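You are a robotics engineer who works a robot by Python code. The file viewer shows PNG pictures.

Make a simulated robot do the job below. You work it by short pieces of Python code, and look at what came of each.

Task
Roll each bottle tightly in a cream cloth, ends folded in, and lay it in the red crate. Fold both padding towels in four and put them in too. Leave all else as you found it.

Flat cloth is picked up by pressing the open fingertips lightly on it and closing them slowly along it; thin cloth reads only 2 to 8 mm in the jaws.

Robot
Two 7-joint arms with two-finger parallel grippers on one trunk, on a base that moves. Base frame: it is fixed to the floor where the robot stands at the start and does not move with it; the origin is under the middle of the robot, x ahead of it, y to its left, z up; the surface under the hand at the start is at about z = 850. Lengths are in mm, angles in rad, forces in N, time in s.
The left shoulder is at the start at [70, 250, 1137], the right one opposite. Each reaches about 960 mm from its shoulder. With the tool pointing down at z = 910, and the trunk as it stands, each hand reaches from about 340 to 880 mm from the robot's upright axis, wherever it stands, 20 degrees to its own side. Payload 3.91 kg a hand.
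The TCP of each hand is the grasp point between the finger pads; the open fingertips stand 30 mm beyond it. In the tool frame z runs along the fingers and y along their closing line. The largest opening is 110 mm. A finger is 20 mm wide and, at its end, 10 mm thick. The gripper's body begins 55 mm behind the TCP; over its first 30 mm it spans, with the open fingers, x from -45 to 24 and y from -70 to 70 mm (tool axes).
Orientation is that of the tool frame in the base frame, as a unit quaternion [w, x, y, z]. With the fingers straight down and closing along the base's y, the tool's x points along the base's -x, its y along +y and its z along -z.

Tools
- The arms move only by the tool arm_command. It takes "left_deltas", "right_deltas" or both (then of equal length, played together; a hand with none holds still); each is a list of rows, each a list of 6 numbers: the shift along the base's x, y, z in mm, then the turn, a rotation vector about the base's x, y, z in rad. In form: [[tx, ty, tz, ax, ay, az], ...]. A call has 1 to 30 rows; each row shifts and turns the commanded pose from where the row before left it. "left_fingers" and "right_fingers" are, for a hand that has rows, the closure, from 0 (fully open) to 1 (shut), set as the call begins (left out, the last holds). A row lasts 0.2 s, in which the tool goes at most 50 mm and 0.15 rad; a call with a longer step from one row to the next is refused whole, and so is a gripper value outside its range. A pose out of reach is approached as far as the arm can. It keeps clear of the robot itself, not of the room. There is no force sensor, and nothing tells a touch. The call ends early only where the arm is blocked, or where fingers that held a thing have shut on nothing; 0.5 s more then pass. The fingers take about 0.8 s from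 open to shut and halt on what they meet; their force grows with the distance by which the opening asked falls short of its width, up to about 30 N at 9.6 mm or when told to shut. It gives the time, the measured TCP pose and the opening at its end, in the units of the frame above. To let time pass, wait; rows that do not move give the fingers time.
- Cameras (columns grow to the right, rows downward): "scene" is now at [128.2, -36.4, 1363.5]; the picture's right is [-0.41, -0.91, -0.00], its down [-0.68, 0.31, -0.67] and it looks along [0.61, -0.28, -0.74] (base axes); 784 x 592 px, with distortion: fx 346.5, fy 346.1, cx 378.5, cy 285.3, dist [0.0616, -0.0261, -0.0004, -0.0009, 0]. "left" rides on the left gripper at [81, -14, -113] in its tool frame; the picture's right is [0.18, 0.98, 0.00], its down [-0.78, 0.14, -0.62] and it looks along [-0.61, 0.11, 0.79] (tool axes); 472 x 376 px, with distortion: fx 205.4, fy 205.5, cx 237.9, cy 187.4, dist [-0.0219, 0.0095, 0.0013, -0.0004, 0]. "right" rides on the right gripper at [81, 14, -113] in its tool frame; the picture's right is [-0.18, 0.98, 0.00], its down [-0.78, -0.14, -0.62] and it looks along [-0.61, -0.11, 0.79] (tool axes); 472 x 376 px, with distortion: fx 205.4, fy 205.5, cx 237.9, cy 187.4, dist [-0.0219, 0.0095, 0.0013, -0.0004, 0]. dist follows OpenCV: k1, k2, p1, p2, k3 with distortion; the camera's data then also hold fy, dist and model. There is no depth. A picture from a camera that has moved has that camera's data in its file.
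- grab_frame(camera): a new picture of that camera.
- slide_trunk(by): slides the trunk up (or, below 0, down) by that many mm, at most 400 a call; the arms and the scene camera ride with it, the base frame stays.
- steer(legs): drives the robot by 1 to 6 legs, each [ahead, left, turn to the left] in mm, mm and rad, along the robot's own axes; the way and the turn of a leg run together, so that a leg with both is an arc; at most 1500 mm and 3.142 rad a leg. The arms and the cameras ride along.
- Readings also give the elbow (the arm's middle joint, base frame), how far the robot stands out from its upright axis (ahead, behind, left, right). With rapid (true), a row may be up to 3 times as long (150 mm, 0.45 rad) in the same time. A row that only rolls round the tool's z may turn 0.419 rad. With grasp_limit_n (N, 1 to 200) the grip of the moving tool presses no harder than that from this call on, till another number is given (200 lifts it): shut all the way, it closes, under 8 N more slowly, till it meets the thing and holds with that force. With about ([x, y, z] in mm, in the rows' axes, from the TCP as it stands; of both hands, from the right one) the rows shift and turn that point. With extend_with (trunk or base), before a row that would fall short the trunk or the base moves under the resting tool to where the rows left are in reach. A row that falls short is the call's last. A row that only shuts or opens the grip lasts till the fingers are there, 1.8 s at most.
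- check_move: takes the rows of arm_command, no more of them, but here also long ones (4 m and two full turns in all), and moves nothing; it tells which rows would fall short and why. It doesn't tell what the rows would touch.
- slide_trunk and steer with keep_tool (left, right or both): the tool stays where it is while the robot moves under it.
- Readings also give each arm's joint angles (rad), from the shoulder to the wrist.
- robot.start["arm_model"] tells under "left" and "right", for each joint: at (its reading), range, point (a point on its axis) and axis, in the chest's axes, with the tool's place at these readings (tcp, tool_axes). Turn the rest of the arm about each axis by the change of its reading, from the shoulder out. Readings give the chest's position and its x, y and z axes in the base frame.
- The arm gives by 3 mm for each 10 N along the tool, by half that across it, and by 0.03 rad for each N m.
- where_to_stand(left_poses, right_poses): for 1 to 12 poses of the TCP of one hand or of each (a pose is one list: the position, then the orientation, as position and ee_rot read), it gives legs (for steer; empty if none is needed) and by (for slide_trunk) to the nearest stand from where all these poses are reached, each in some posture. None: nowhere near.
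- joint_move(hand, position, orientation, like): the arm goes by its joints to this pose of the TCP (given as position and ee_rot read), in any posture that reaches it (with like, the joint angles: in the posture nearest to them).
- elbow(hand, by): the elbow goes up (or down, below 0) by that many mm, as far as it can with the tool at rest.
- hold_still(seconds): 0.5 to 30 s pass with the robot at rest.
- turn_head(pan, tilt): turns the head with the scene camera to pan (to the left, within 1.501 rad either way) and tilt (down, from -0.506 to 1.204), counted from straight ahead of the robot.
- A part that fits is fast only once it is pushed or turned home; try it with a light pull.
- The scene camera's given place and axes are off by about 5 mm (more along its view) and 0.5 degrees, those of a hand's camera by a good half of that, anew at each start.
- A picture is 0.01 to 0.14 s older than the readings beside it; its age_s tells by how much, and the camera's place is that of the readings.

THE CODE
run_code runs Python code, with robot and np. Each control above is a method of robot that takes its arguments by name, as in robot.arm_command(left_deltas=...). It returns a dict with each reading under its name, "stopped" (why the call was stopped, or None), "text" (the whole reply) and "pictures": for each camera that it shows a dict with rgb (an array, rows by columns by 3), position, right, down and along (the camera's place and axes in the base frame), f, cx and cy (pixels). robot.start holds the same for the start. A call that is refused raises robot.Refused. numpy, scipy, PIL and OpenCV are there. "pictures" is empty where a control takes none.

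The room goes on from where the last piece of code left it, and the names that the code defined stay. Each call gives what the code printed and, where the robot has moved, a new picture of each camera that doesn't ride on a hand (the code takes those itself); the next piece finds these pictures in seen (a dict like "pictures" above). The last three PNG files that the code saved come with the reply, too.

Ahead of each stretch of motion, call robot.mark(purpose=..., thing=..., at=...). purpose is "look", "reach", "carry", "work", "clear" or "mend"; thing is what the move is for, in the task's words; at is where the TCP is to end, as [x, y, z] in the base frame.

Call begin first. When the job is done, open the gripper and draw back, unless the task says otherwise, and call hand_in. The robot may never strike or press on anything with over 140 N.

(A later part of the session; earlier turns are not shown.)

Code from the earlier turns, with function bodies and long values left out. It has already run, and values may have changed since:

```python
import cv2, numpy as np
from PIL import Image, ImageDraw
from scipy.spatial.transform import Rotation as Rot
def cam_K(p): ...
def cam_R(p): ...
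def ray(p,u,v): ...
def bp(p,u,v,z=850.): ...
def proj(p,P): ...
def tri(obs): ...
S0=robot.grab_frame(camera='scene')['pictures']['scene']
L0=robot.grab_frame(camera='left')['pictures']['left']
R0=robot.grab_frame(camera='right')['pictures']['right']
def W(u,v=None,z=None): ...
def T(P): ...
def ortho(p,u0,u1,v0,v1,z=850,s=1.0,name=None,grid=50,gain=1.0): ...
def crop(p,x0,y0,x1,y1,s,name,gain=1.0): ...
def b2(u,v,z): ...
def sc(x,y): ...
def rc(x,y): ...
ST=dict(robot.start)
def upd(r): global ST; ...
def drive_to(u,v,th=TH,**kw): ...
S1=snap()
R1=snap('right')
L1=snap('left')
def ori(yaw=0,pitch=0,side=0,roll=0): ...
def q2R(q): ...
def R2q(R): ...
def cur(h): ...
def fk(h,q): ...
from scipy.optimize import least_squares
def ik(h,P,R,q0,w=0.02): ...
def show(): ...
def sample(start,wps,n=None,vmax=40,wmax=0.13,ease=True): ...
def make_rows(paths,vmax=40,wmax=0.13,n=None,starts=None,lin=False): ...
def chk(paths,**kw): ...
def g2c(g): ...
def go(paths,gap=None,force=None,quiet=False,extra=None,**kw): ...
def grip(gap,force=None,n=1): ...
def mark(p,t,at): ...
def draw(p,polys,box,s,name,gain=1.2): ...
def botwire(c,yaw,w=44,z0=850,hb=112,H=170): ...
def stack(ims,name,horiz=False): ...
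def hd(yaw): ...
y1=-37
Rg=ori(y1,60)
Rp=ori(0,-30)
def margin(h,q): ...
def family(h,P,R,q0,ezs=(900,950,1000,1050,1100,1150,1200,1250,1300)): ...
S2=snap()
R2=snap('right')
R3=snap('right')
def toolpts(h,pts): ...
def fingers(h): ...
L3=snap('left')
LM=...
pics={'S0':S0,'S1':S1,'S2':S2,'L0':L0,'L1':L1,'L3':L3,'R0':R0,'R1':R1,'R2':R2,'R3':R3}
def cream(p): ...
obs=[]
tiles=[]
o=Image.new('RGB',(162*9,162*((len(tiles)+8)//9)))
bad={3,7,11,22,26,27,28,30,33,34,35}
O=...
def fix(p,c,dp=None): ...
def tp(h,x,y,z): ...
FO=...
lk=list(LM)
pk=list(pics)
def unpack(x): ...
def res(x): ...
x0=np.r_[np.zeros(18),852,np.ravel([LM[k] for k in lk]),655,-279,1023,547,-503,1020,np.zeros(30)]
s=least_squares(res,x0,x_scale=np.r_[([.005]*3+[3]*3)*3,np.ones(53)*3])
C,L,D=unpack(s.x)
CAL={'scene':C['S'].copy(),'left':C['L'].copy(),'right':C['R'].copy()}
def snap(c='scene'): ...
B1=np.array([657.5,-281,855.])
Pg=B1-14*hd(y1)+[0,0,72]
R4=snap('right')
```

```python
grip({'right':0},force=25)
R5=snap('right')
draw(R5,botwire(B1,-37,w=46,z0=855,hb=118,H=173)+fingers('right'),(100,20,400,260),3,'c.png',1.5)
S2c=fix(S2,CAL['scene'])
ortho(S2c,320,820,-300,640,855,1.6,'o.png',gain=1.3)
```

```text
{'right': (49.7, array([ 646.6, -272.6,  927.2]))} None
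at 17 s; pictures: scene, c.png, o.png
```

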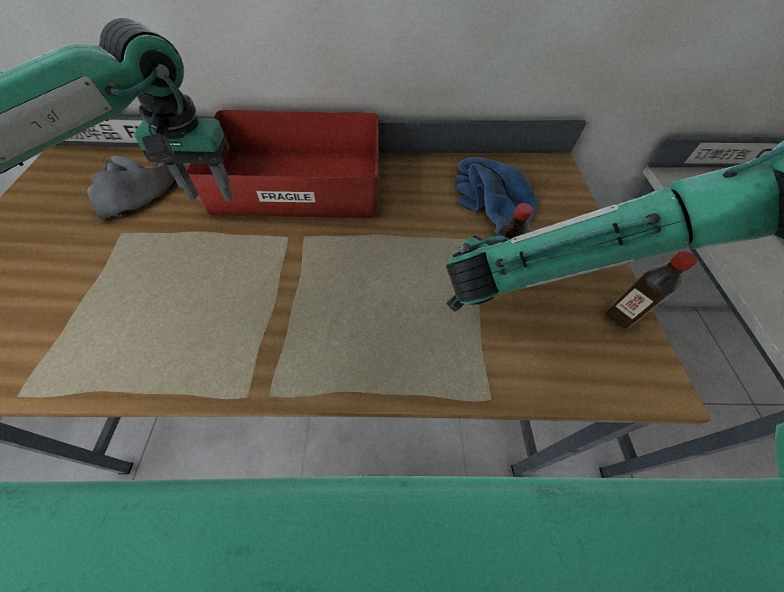

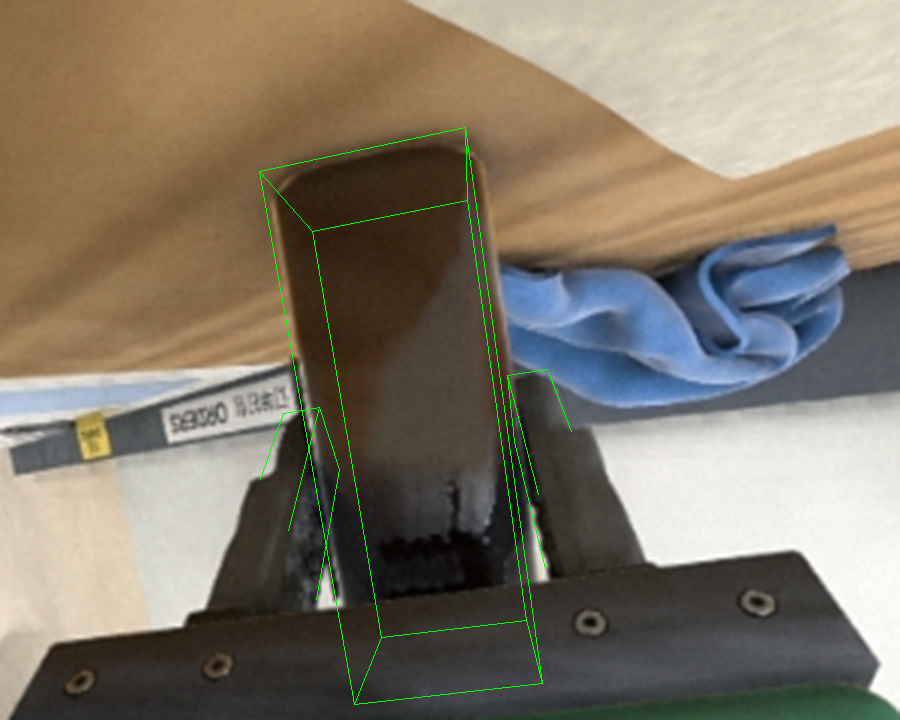

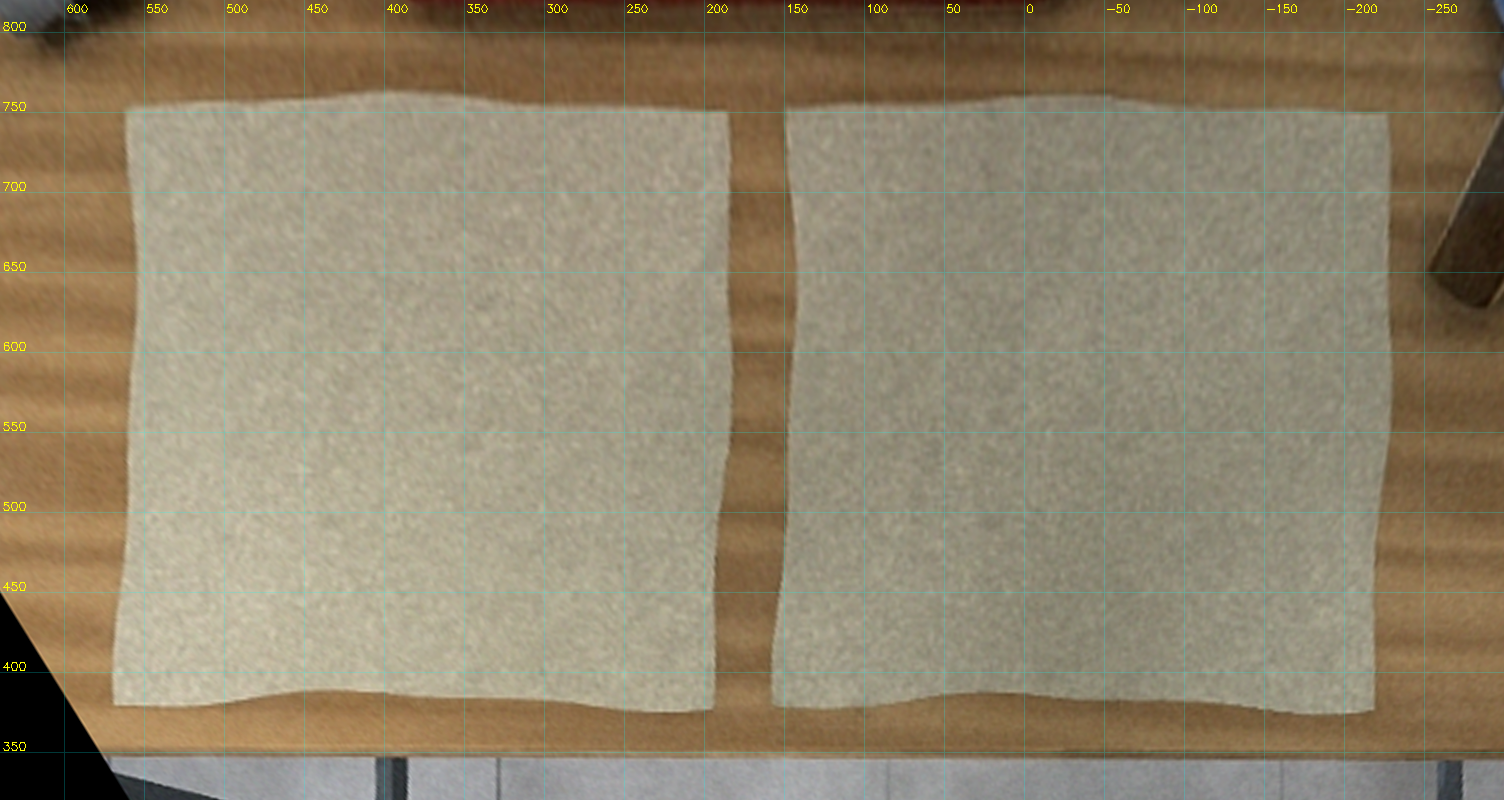

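```python
Pp=np.array([558,-2,899.])
mark('carry','first bottle',Pp)
go({'right':[(Pg+[-6,4,55],Rg),([595,-140,1000],ori(-18,20)),(Pp+[2,-8,55],ori(-2,-26)),(Pp+[0,0,8],Rp)]},vmax=35,wmax=0.12)
show()
R6=snap('right');S4=snap()
def lywire(ub,v,z,w=50,L=173,hb=120):
    h=w/2; sq=lambda u:[(u,v+a*h,z+b*h) for a,b in((1,1),(1,-1),(-1,-1),(-1,1),(1,1))]
    o=[sq(ub),sq(ub+hb)]; o+=[[o[0][i],o[1][i]] for i in range(4)]; o.append([(ub+L,v+14*np.cos(t),z+14*np.sin(t)) for t in np.linspace(0,6.3,20)]); return o
P,_=cur('right')
stack([draw(R6,lywire(P[0]-72,P[1],P[2]-18)+fingers('right'),(100,20,400,260),3,None,1.2),draw(S4,lywire(P[0]-72,P[1],P[2]-18),(280,200,480,400),3.6,None)],'c.png',True)
```

```text
right 17 rows -> [557.2  -1.9 907.1] err [-0.8  0.1  0.1] 0.007 gap 49.7
left [ 677.8  272.6 1061.4] z-axis [ 0.  0. -1.] y-axis [-0.  1.  0.] gap 49.9 q [ 1.52  0.84 -1.43  1.63 -1.61  1.67 -2.37] elb [ 394.  512. 1217.]
right [557.2  -1.9 907.1] z-axis [-0.5  -0.   -0.87] y-axis [ 0.    1.   -0.01] gap 49.7 q [ 1.42  0.21 -1.77  1.41  1.95 -1.51  1.18] elb [ 514. -335. 1168.]
at 21 s; pictures: scene, c.png
```

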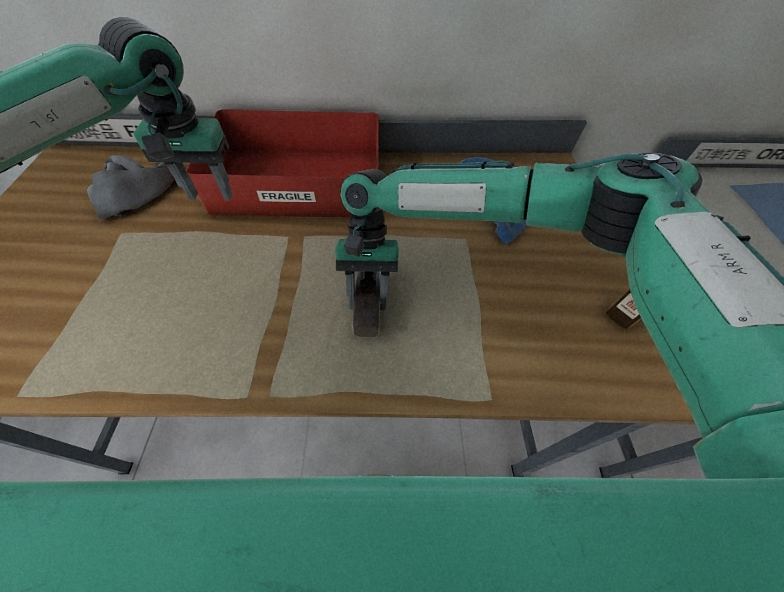

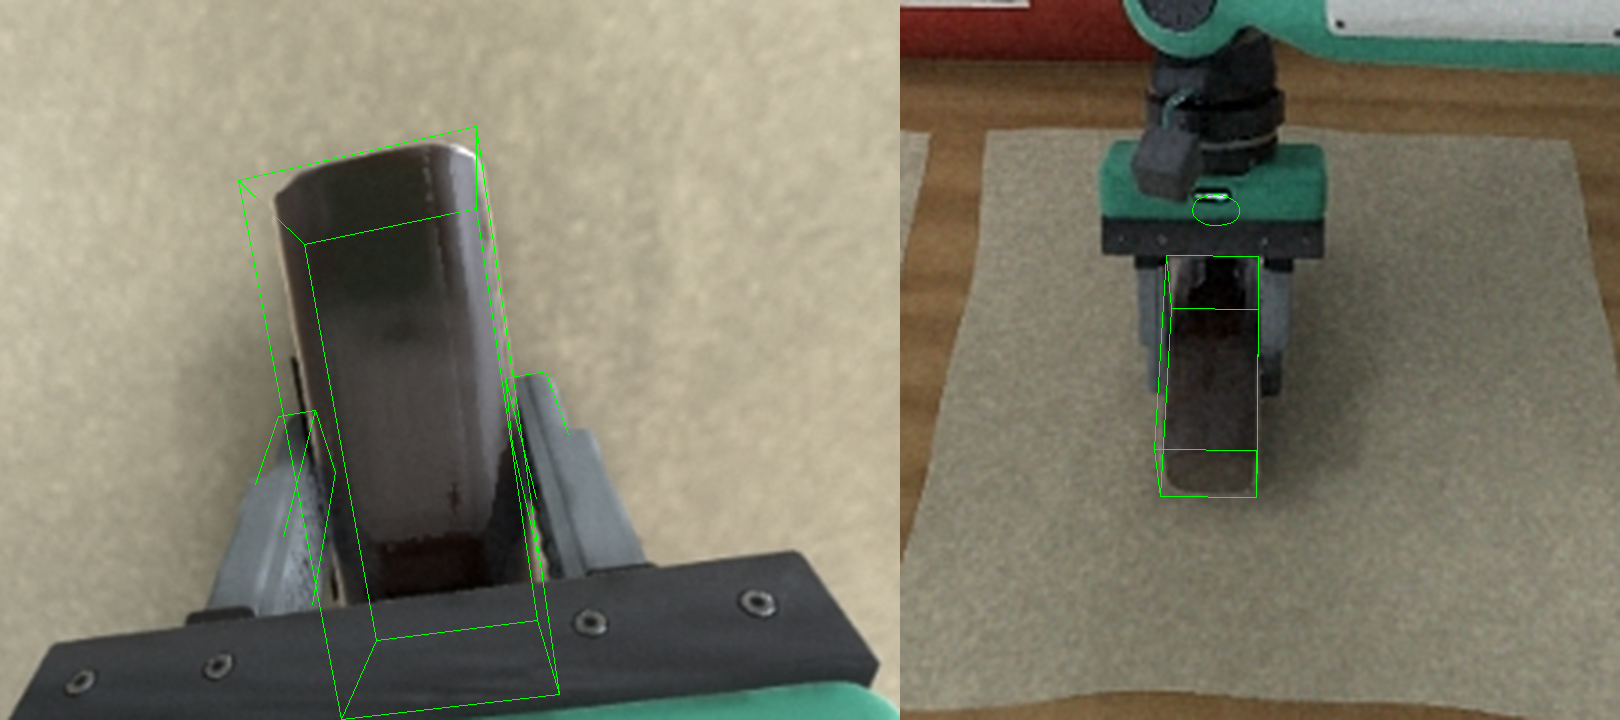

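```python
go({'right':[([558,-2,897.5],Rp)]},n=2)
R7=snap('right');S5=snap();P,_=cur('right');show()
stack([draw(R7,[],(100,20,400,260),3,None,1.2),draw(S5,[],(310,250,430,370),6,None,1.4)],'c.png',True)
```

```text
right 2 rows -> [558.4  -1.3 897.2] err [ 0.4  0.7 -0.3] 0.003 gap 49.7
left [ 678.2  272.7 1061. ] z-axis [ 0.  0. -1.] y-axis [-0.  1.  0.] gap 49.9 q [ 1.52  0.84 -1.43  1.63 -1.61  1.67 -2.37] elb [ 394.  512. 1217.]
right [558.4  -1.3 897.2] z-axis [-0.5  -0.   -0.87] y-axis [-0.  1.  0.] gap 49.7 q [ 1.41  0.2  -1.78  1.4   1.94 -1.51  1.15] elb [ 513. -334. 1162.]
at 22 s; pictures: scene, c.png
```

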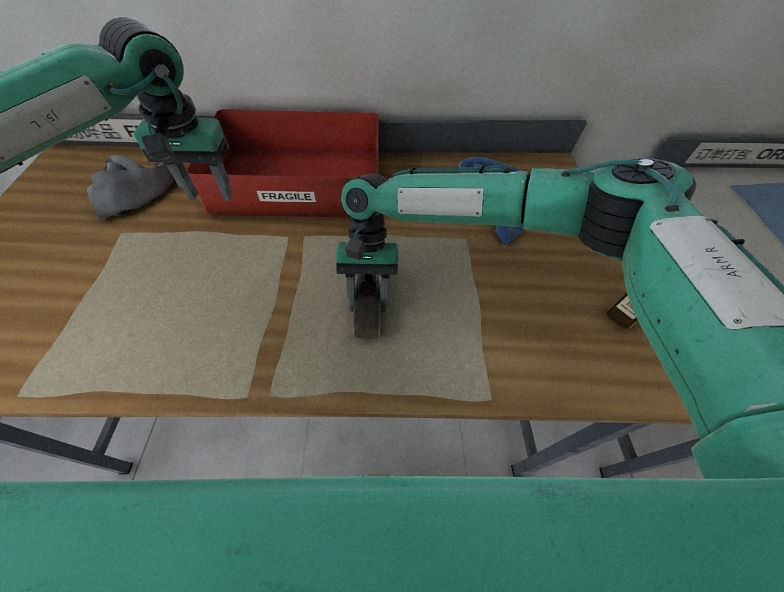

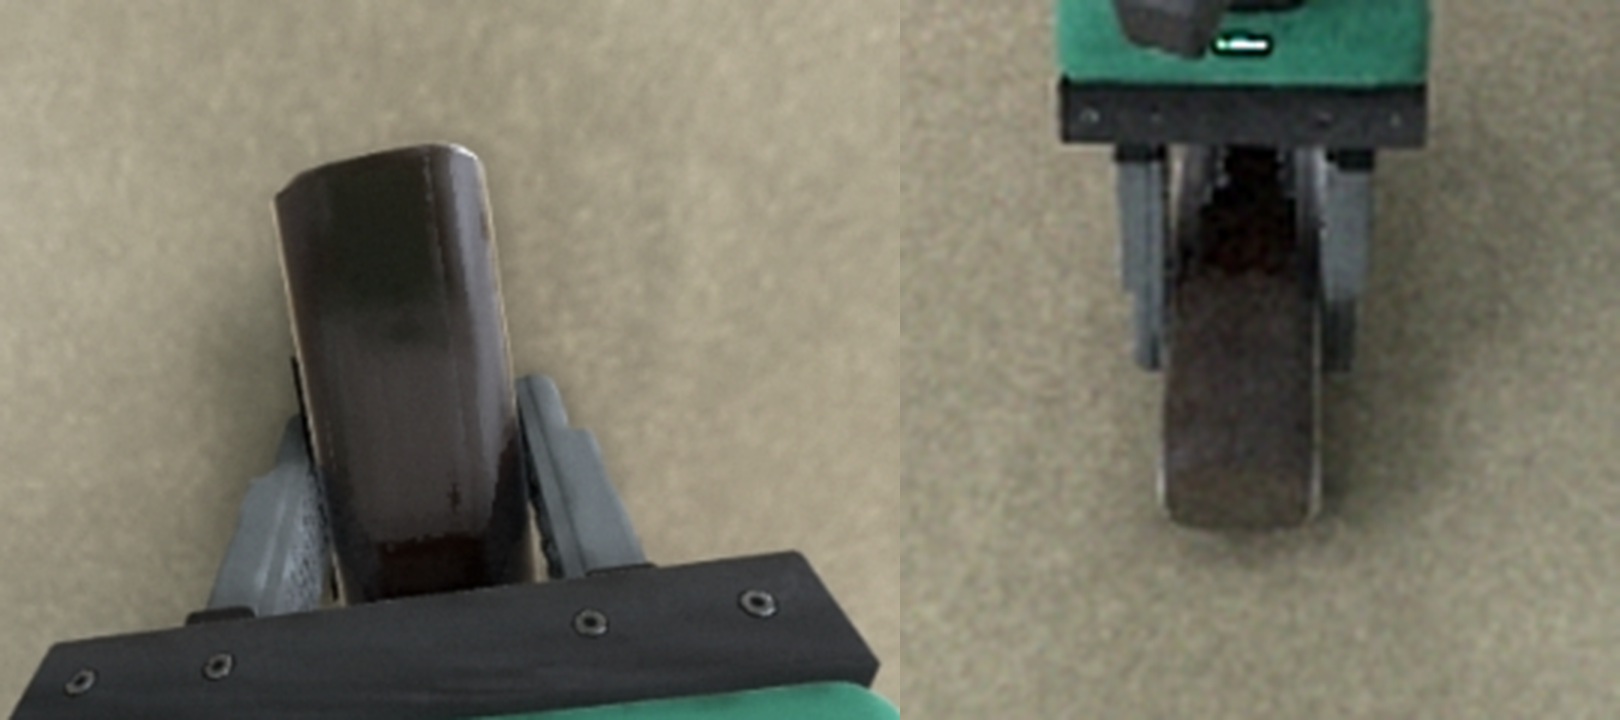

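```python
go({'right':[([558,-2,893],Rp)]},n=1)
R8=snap('right');S6=snap();show()
stack([draw(R8,[],(100,20,400,260),3,None,1.2),draw(S6,[],(310,250,430,370),6,None,1.4)],'c.png',True)
```

```text
right 1 rows -> [558.7  -3.  893.9] err [ 0.7 -1.   0.9] 0.003 gap 49.7
left [ 678.2  272.7 1061. ] z-axis [ 0.  0. -1.] y-axis [-0.  1.  0.] gap 49.9 q [ 1.52  0.84 -1.43  1.63 -1.61  1.67 -2.37] elb [ 394.  512. 1217.]
right [558.7  -3.  893.9] z-axis [-0.5  -0.   -0.87] y-axis [-0.  1.  0.] gap 49.7 q [ 1.4   0.2  -1.78  1.4   1.94 -1.5   1.15] elb [ 512. -334. 1160.]
at 23 s; pictures: scene, c.png
```

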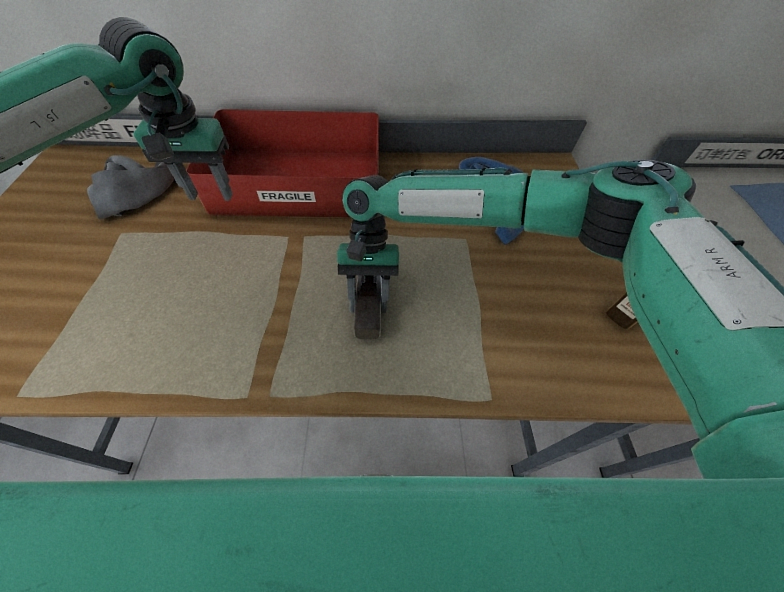

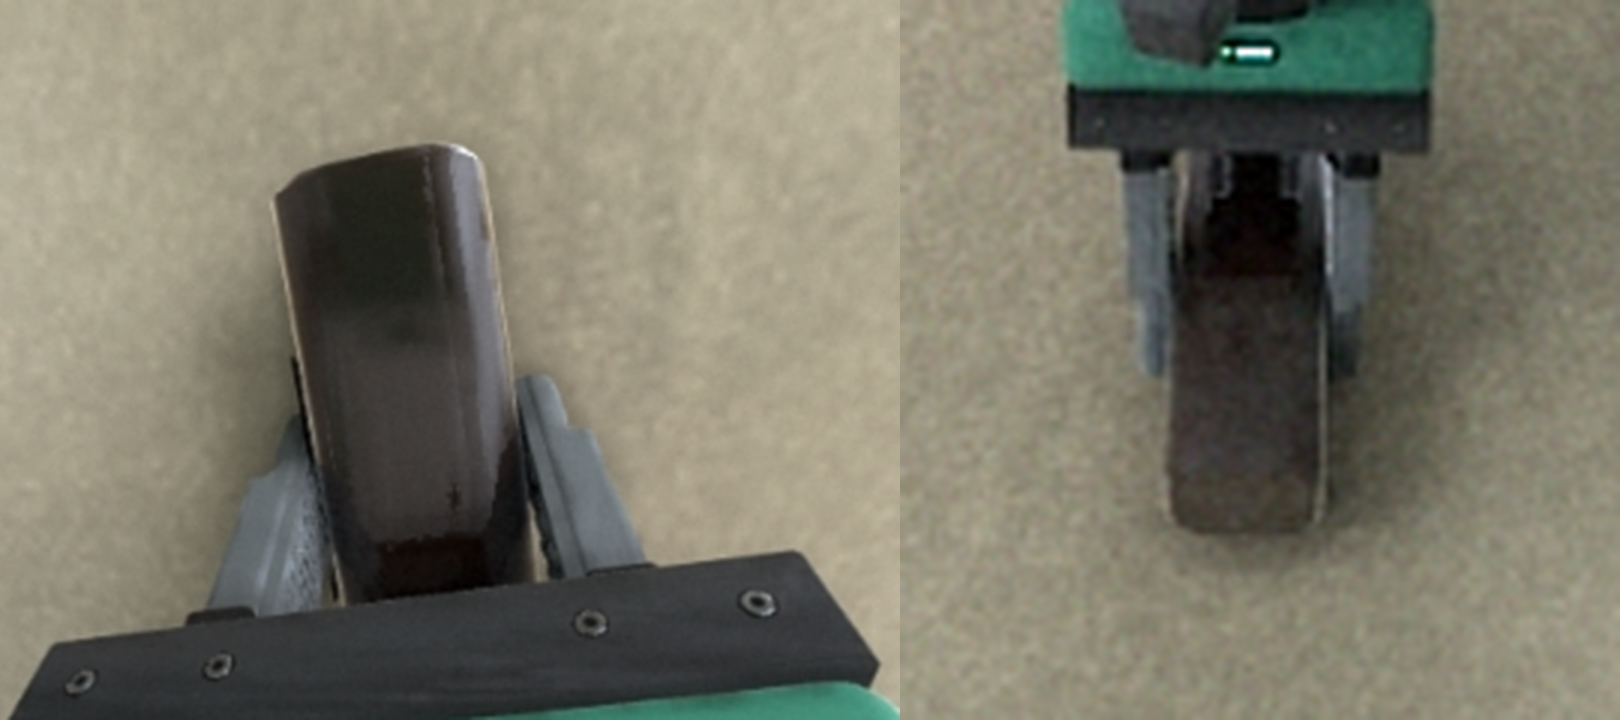

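```python
def edgefit(p,ref,box,zs=np.arange(843,866,1.0),maskf=None):
    "match cloth-edge maps of picture p at height z against reference map"
    def cr(pp,z):
        im=ortho(pp,*box,z,1.0,grid=0).astype(np.float32); c=im[...,2]/(im[...,0]+5); valid=(im.sum(2)>150)&(im[...,0]>im[...,2]*1.08)&(im[...,0]>im[...,1]*0.98)
        return c,cv2.erode(valid.astype(np.uint8),np.ones((7,7)))>0
    cr0,v0=cr(ref,855); m0=np.clip((cr0-0.5)/0.15,0,1)
    out=[]
    for z in zs:
        c,v=cr(p,z); m=np.clip((c-0.5)/0.15,0,1); best=None
        for du in range(-8,9):
            for dv in range(-8,9):
                mm=np.roll(m,(-du,-dv),(0,1)); vv=np.roll(v,(-du,-dv),(0,1))&v0; vv[:9]=0;vv[-9:]=0;vv[:,:9]=0;vv[:,-9:]=0
                e=((mm-m0)[vv]**2).mean()
                if best is None or e<best[0]: best=(e,du,dv)
        out.append((round(best[0],5),z,best[1],best[2]))
    return sorted(out)[:4]
print(edgefit(R8,S2c,(330,700,-270,220)))
crop(R8,0,0,472,376,2,'c.png')
```

```text
[(np.float32(0.00222), np.float64(851.0), 2, -4), (np.float32(0.00392), np.float64(852.0), 1, -4), (np.float32(0.00453), np.float64(850.0), 0, -3), (np.float32(0.00859), np.float64(853.0), 0, -4)]
at 23 s; pictures: c.png
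```

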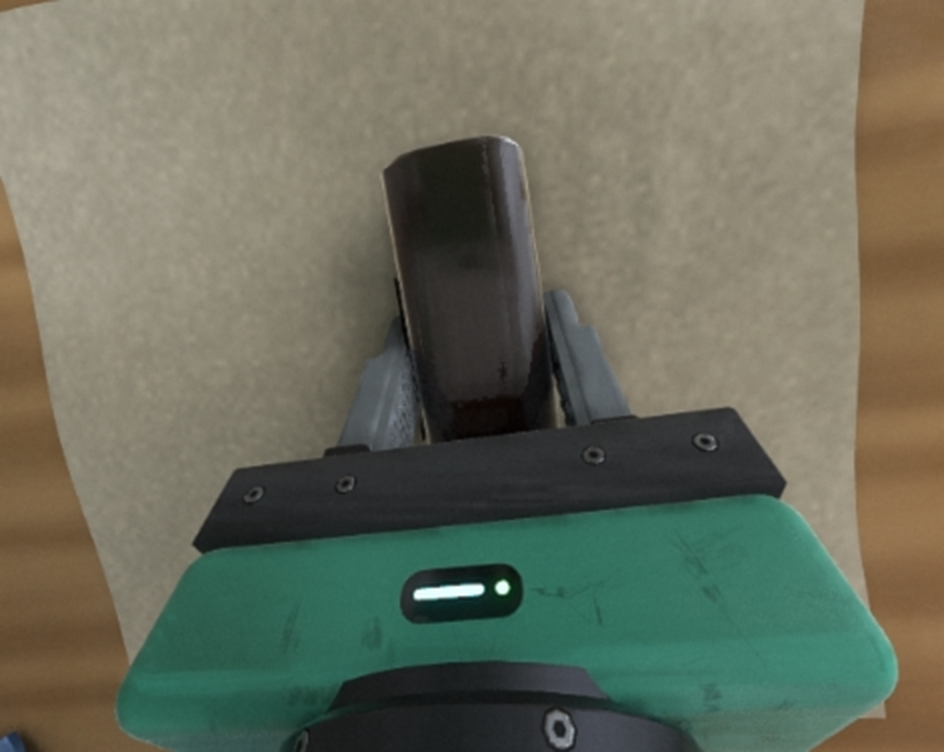

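```python
def tip(P,R): return (np.array(P,float)-30*R[:,2],R)
def tipnow(h):
    P,R=cur(h); return P+30*R[:,2]
mark('clear','first bottle',[590,-10,970])
grip({'right':72},force=200)
mark('reach','far end of the right cream cloth',[739,-193,882])
P,_=cur('right')
go({'right':[(P+[22,0,50],Rp),([660,-90,985],ori(0,-10)),([735,-190,960],ori())],
    'left':[([690,240,1045],ori()),([715,170,1005],ori()),([737,117,960],ori())]})
Ra=snap('right');La=snap('left');Sa=snap()
stack([ortho_im for ortho_im in [Image.fromarray(ortho(La,640,820,20,260,851,3,grid=20)),Image.fromarray(ortho(Ra,640,820,-300,-60,851,3,grid=20))]],'c.png',True)
```

```text
{'right': (71.8, array([558.8,  -3. , 894.3]))} None
right 9 rows -> [ 734.9 -190.4  959. ] err [-0.1 -0.4 -1. ] 0.006 gap 71.8
left 9 rows -> [737.3 114.8 960.2] err [ 0.3 -2.2  0.2] 0.006 gap 49.9
at 26 s; pictures: scene, c.png
```

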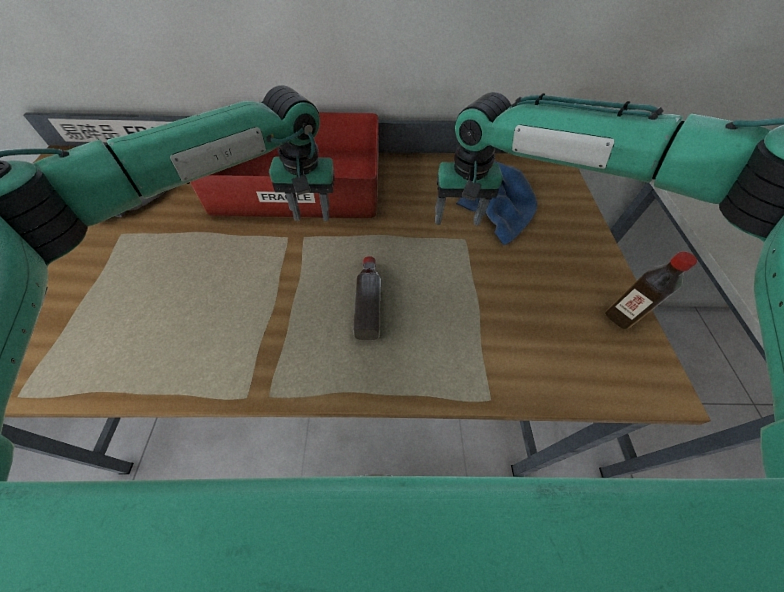

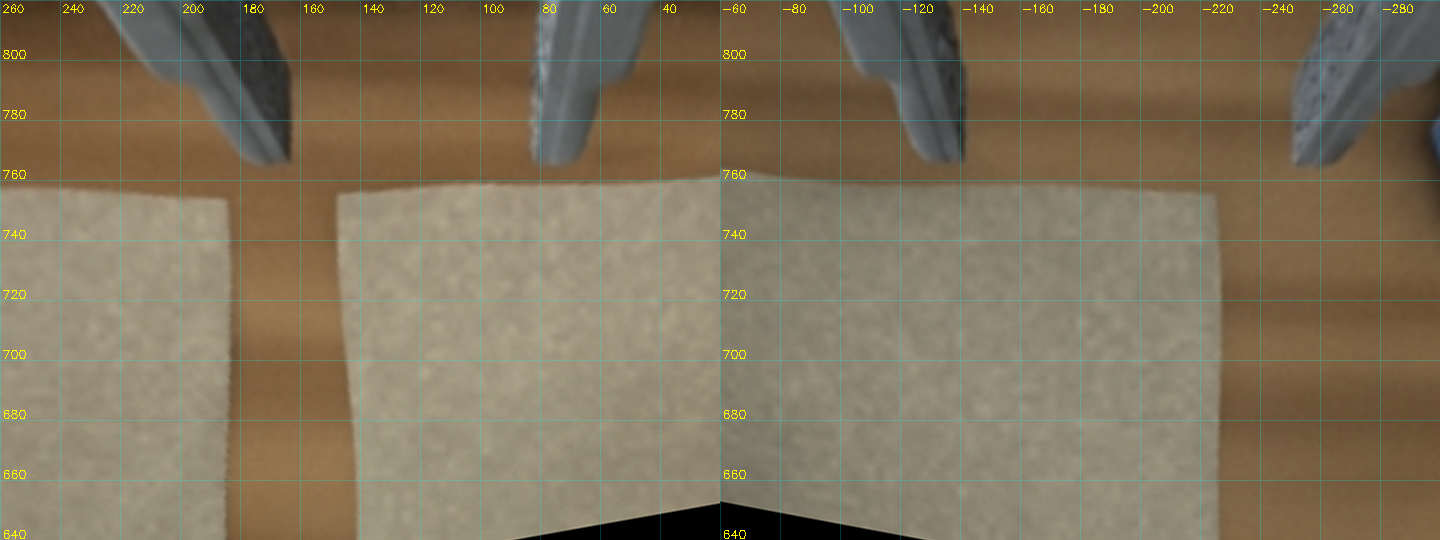

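```python
go({'right':[([741,-192,892],ori())],'left':[([742,115,892],ori())]},gap={'left':40,'right':40},vmax=25)
Rb=snap('right');Lb=snap('left')
def corner(p,P,win=8):
    ch=cream(p);x,y=proj(p,W(P))[0]; x0,y0=int(x)-win,int(y)-win
    sub=ch[y0:y0+2*win+1,x0:x0+2*win+1]; e=cv2.cornerMinEigenVal(cv2.GaussianBlur(sub,(0,0),1.0),5); e[:2]=0;e[-2:]=0;e[:,:2]=0;e[:,-2:]=0
    j,i=np.unravel_index(e.argmax(),e.shape); c=np.array([[[x0+i,y0+j]]],np.float32); cv2.cornerSubPix(ch,c,(4,4),(1,1),(3,30,0.01)); return c.ravel()
stack([Image.fromarray(ortho(Lb,690,790,60,220,853,4.5,grid=10)),Image.fromarray(ortho(Rb,690,790,-270,-110,853,4.5,grid=10))],'c.png',True)
stack([Image.fromarray(ortho(La,690,790,60,220,853,4.5,grid=10)),Image.fromarray(ortho(Ra,690,790,-270,-110,853,4.5,grid=10))],'d.png',True)
```

```text
right 3 rows -> [ 741.  -190.6  892.3] err [0.  1.4 0.3] 0.005 gap 39.8
left 3 rows -> [742.  115.5 892.3] err [-0.   0.5  0.3] 0.005 gap 39.8
at 27 s; pictures: scene, c.png, d.png
```

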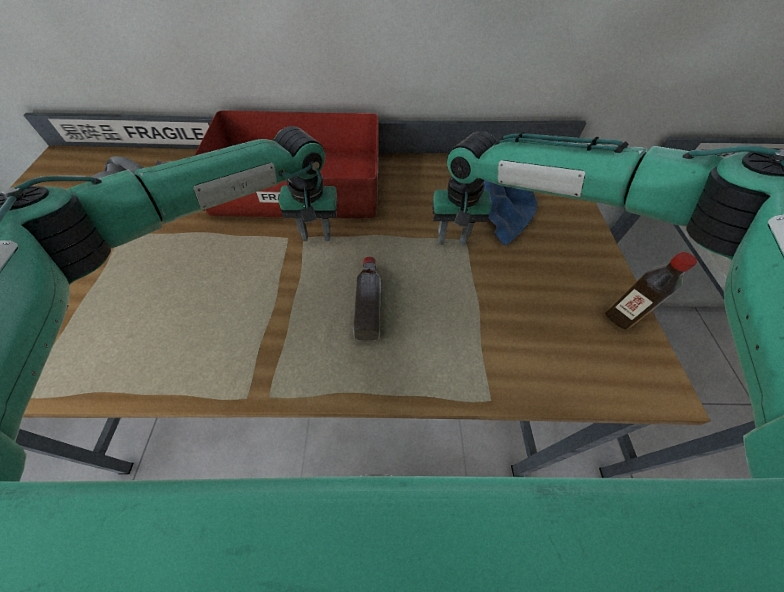

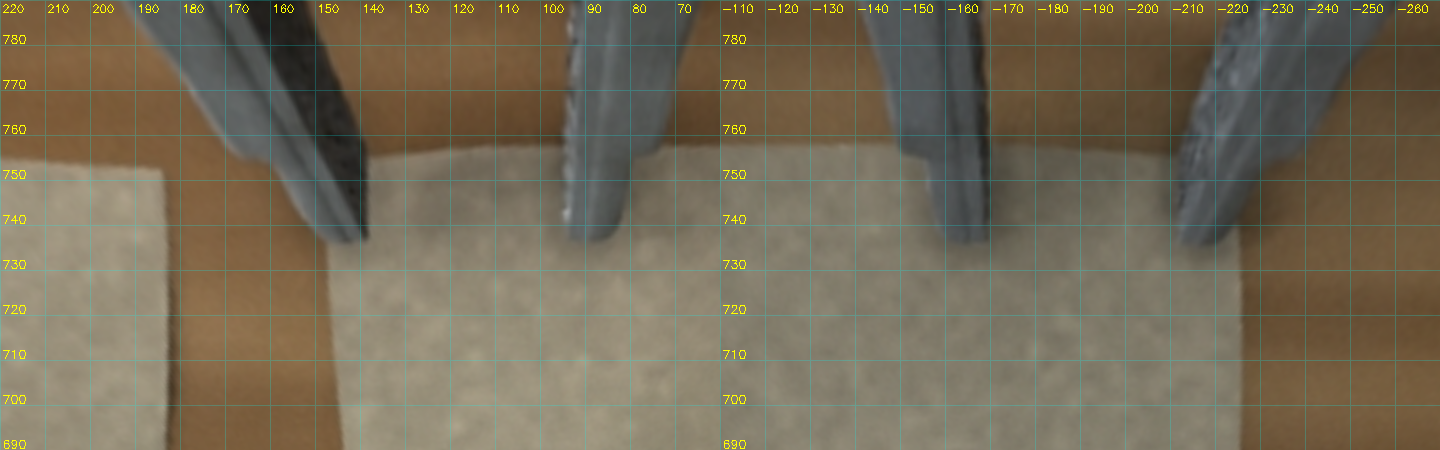

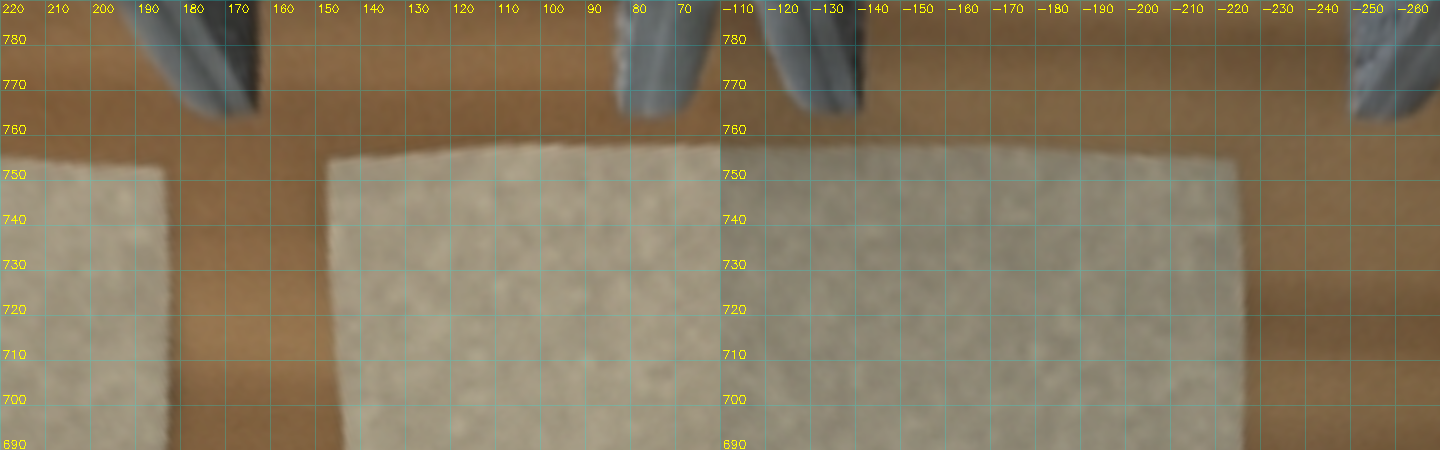

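```python
def planez(pa,pb,box,zs=np.arange(844,862,1.0)):
    out=[]
    for z in zs:
        def f(p):
            g=ortho(p,*box,z,1.5,grid=0).astype(np.float32).mean(2); return cv2.GaussianBlur(g,(0,0),1.5)-cv2.GaussianBlur(g,(0,0),8)
        a,b=f(pa),f(pb); m=cv2.matchTemplate(a,b[8:-8,8:-8],cv2.TM_CCOEFF_NORMED)
        m=cv2.resize(m,None,fx=4,fy=4,interpolation=cv2.INTER_CUBIC); j,i=np.unravel_index(m.argmax(),m.shape)
        out.append((round(float(m.max()),3),float(z),round((j/4-8.4)/1.5,1),round((i/4-8.4)/1.5,1)))
    return sorted(out)[::-1][:4]
print(planez(La,Lb,(655,730,30,300)))
print(planez(Ra,Rb,(655,730,-235,-40)))
```

```text
[(0.577, 844.0, np.float64(0.4), np.float64(1.6)), (0.57, 845.0, np.float64(0.2), np.float64(1.4)), (0.566, 846.0, np.float64(0.2), np.float64(1.2)), (0.564, 847.0, np.float64(0.2), np.float64(1.1))]
[(0.461, 851.0, np.float64(0.4), np.float64(0.4)), (0.46, 852.0, np.float64(0.4), np.float64(0.4)), (0.458, 850.0, np.float64(0.4), np.float64(0.4)), (0.456, 853.0, np.float64(0.4), np.float64(0.4))]
at 27 s; pictures: none, as the robot has not moved
```

```python
go({'right':[([743,-192,880],ori())],'left':[([743,115,880],ori())]},n=2)
Rc=snap('right');Lc=snap('left');show()
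stack([draw(Lc,[],(150,90,330,220),4,None),draw(Rc,[],(150,90,330,220),4,None)],'c.png',True)
```

```text
right 2 rows -> [ 742.2 -191.8  885.7] err [-0.8  0.2  5.7] 0.002 gap 39.5
left 2 rows -> [742.5 114.8 880.2] err [-0.5 -0.2  0.2] 0.005 gap 39.8
left [742.5 114.8 880.2] z-axis [ 0.  0. -1.] y-axis [0. 1. 0.] gap 39.8 q [ 1.3   0.41 -1.54  1.24 -1.78  1.41 -2.32] elb [ 476.  370. 1134.]
right [ 742.2 -191.8  885.7] z-axis [ 0.  0. -1.] y-axis [-0.  1.  0.] gap 39.5 q [ 1.47  0.48 -1.81  1.28  1.56 -1.26  0.83] elb [ 486. -439. 1190.]
at 29 s; pictures: scene, c.png
```

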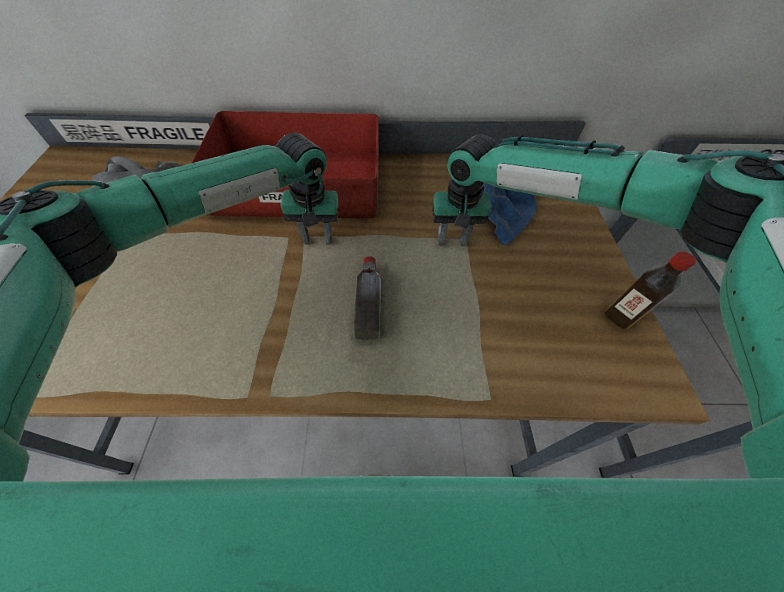

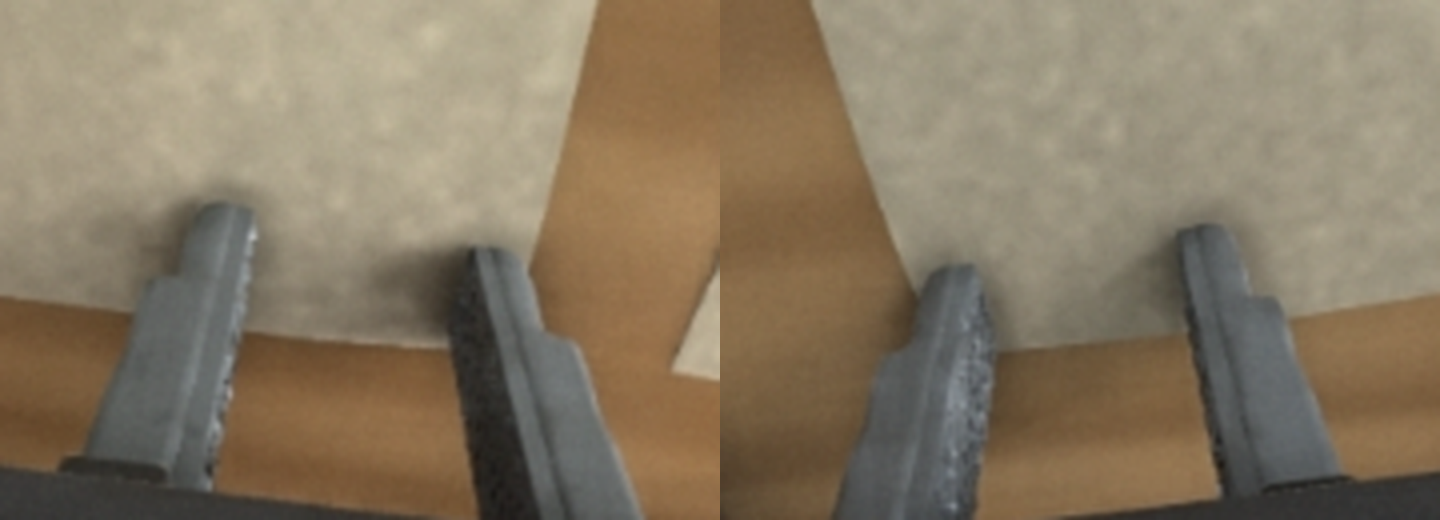

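```python
r=upd(robot.arm_command(left_deltas=[[0,0,-3,0,0,0]],right_deltas=[[0,0,3,0,0,0]]));print(r['text']);show()
```

```text
time_s: 28.9
left_position: [729.5, -181.5, 880.1]
left_ee_rot: [0.002, 0.199, 0.98, -0.001]
left_finger_gap: 39.8
left_joint angles: [1.302, 0.41, -1.541, 1.234, -1.784, 1.41, -2.323]
left_elbow: [582.1, 156.1, 1133.9]
right_position: [610.3, -463.8, 885.8]
right_ee_rot: [0.0, 0.197, 0.98, 0.0]
right_finger_gap: 39.5
right_joint angles: [1.466, 0.478, -1.812, 1.285, 1.559, -1.264, 0.833]
right_elbow: [278.0, -592.9, 1189.8]
left joints allow a turn about the tool's z of: [0.698, -5.411]
right joints allow a turn about the tool's z of: [2.094, -3.665]
trunk travel left (down, up): [-666.0, 274.0]
robot x, y, heading: [36.4, -47.2, -0.388]
stands out: [750.0, 290.0, 470.0, 500.0]
chest position: [39.0, -46.1, 1232.1]
chest axes: [[0.9267, -0.3758, -0.0034], [0.3758, 0.9267, 0.0001], [0.0031, -0.0014, 1.0]]
head pan, tilt: [-0.002, 0.948]
left [742.9 114.7 880.1] z-axis [ 0. -0. -1.] y-axis [ 0.  1. -0.] gap 39.8 q [ 1.3   0.41 -1.54  1.23 -1.78  1.41 -2.32] elb [ 476.  369. 1134.]
right [ 742.2 -191.8  885.8] z-axis [ 0.  0. -1.] y-axis [-0.  1.  0.] gap 39.5 q [ 1.47  0.48 -1.81  1.28  1.56 -1.26  0.83] elb [ 486. -439. 1190.]
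at 29 s; pictures: scene
```

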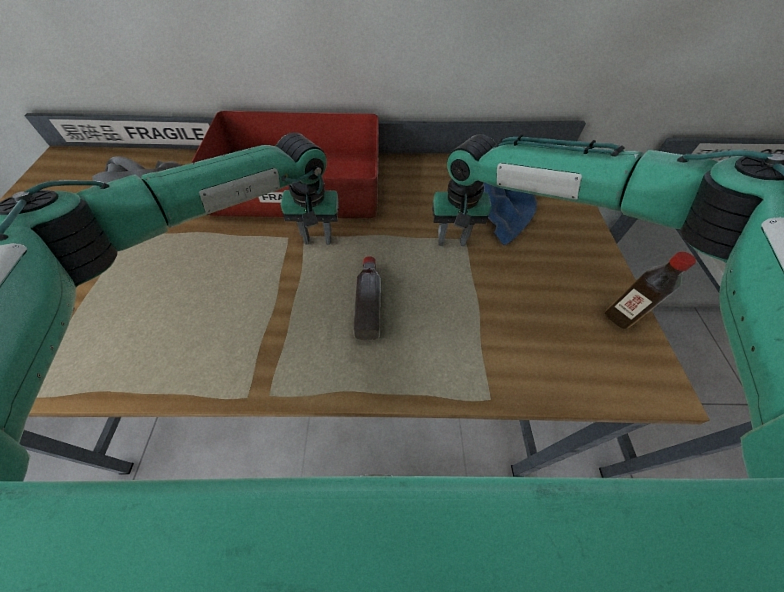

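```python
CMD={'left':(np.array([743,115,877.]),ori()),'right':(np.array([743,-192,883.]),ori())}
def sync(*hs):
    for h in hs or('left','right'): CMD[h]=cur(h)
def go(paths,gap=None,force=None,quiet=False,extra=None,**kw):
    rows,_=make_rows(paths,starts=CMD,**kw); N=len(next(iter(rows.values())))
    for i in range(0,N,30):
        a={h+'_deltas':v[i:i+30] for h,v in rows.items()}
        if gap:
            for h,g in gap.items(): a[h+'_fingers']=g2c(g)
        if force: a['grasp_limit_n']=force
        if extra: a.update(extra)
        r=upd(robot.arm_command(**a))
        if r['stopped']: print('STOPPED',r['stopped']); sync(*paths); break
    else:
        for h,w in paths.items(): CMD[h]=(np.array(w[-1][0],float),w[-1][1])
    if not quiet:
        for h,w in paths.items():
            P,R=cur(h); print(h,N,'rows -> tcp',P.round(1),'tip',tipnow(h).round(1),'err',(P-np.array(w[-1][0])).round(1),round(float(Rot.from_matrix(R@w[-1][1].T).magnitude()),3),'gap',ST[h+'_finger_gap'],'t',ST['time_s'])
    return r
mark('work','far end of the right cream cloth',[743,-174,884])
go({'left':[([743,106,878.3],ori()),([743,97,878.3],ori())],'right':[([743,-183,884],ori()),([743,-174,884],ori())]},gap={'left':0,'right':0},force=7.5,n=3)
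Rc=snap('right');Lc=snap('left')
stack([draw(Lc,[],(130,60,350,230),4,None),draw(Rc,[],(130,60,350,230),4,None)],'c.png',True)
```

```text
left 3 rows -> tcp [743.3  96.8 880.1] tip [743.5  96.8 850.1] err [ 0.3 -0.2  1.8] 0.008 gap 25.7 t 30.0
right 3 rows -> tcp [ 743.2 -174.5  885.9] tip [ 743.1 -174.5  855.9] err [ 0.2 -0.5  1.9] 0.004 gap 24.7 t 30.0
at 31 s; pictures: scene, c.png
```

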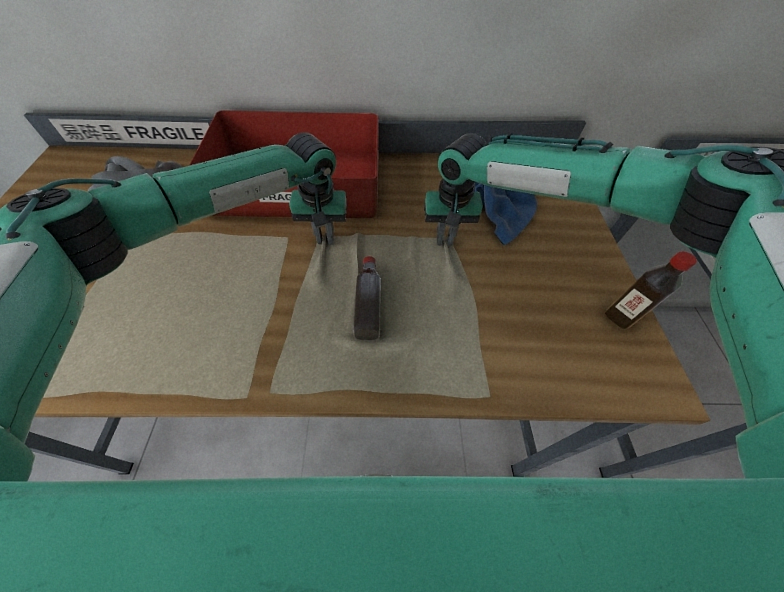

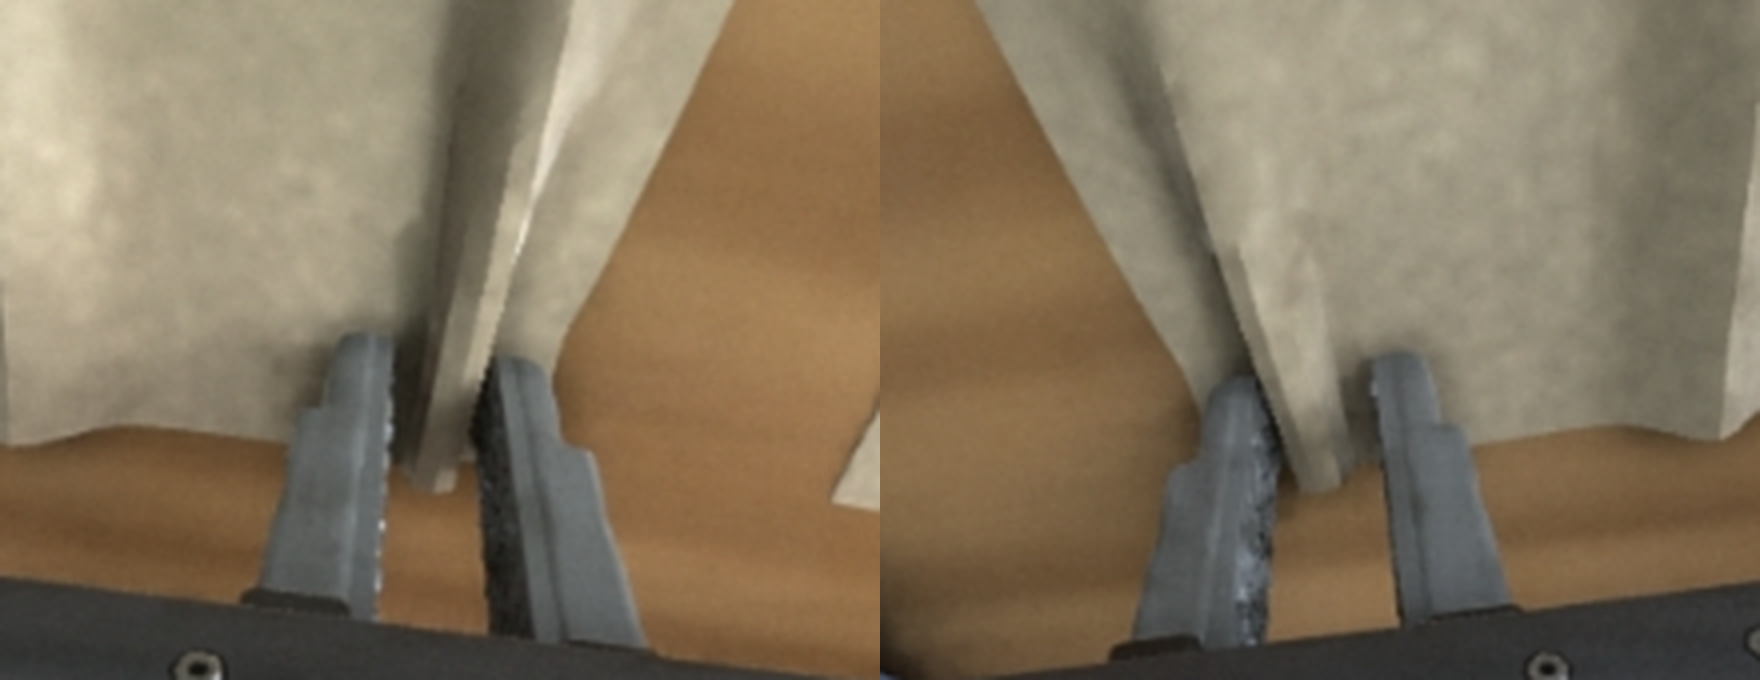

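```python
grip({'left':0,'right':0},force=25)
Rc=snap('right');Lc=snap('left')
stack([draw(Lc,[],(130,60,350,230),4,None),draw(Rc,[],(130,60,350,230),4,None)],'c.png',True)
```

```text
{'left': (7.5, array([743.3,  96.6, 880.1])), 'right': (7.3, array([ 742.5, -174.3,  885.9]))} None
at 32 s; pictures: scene, c.png
```

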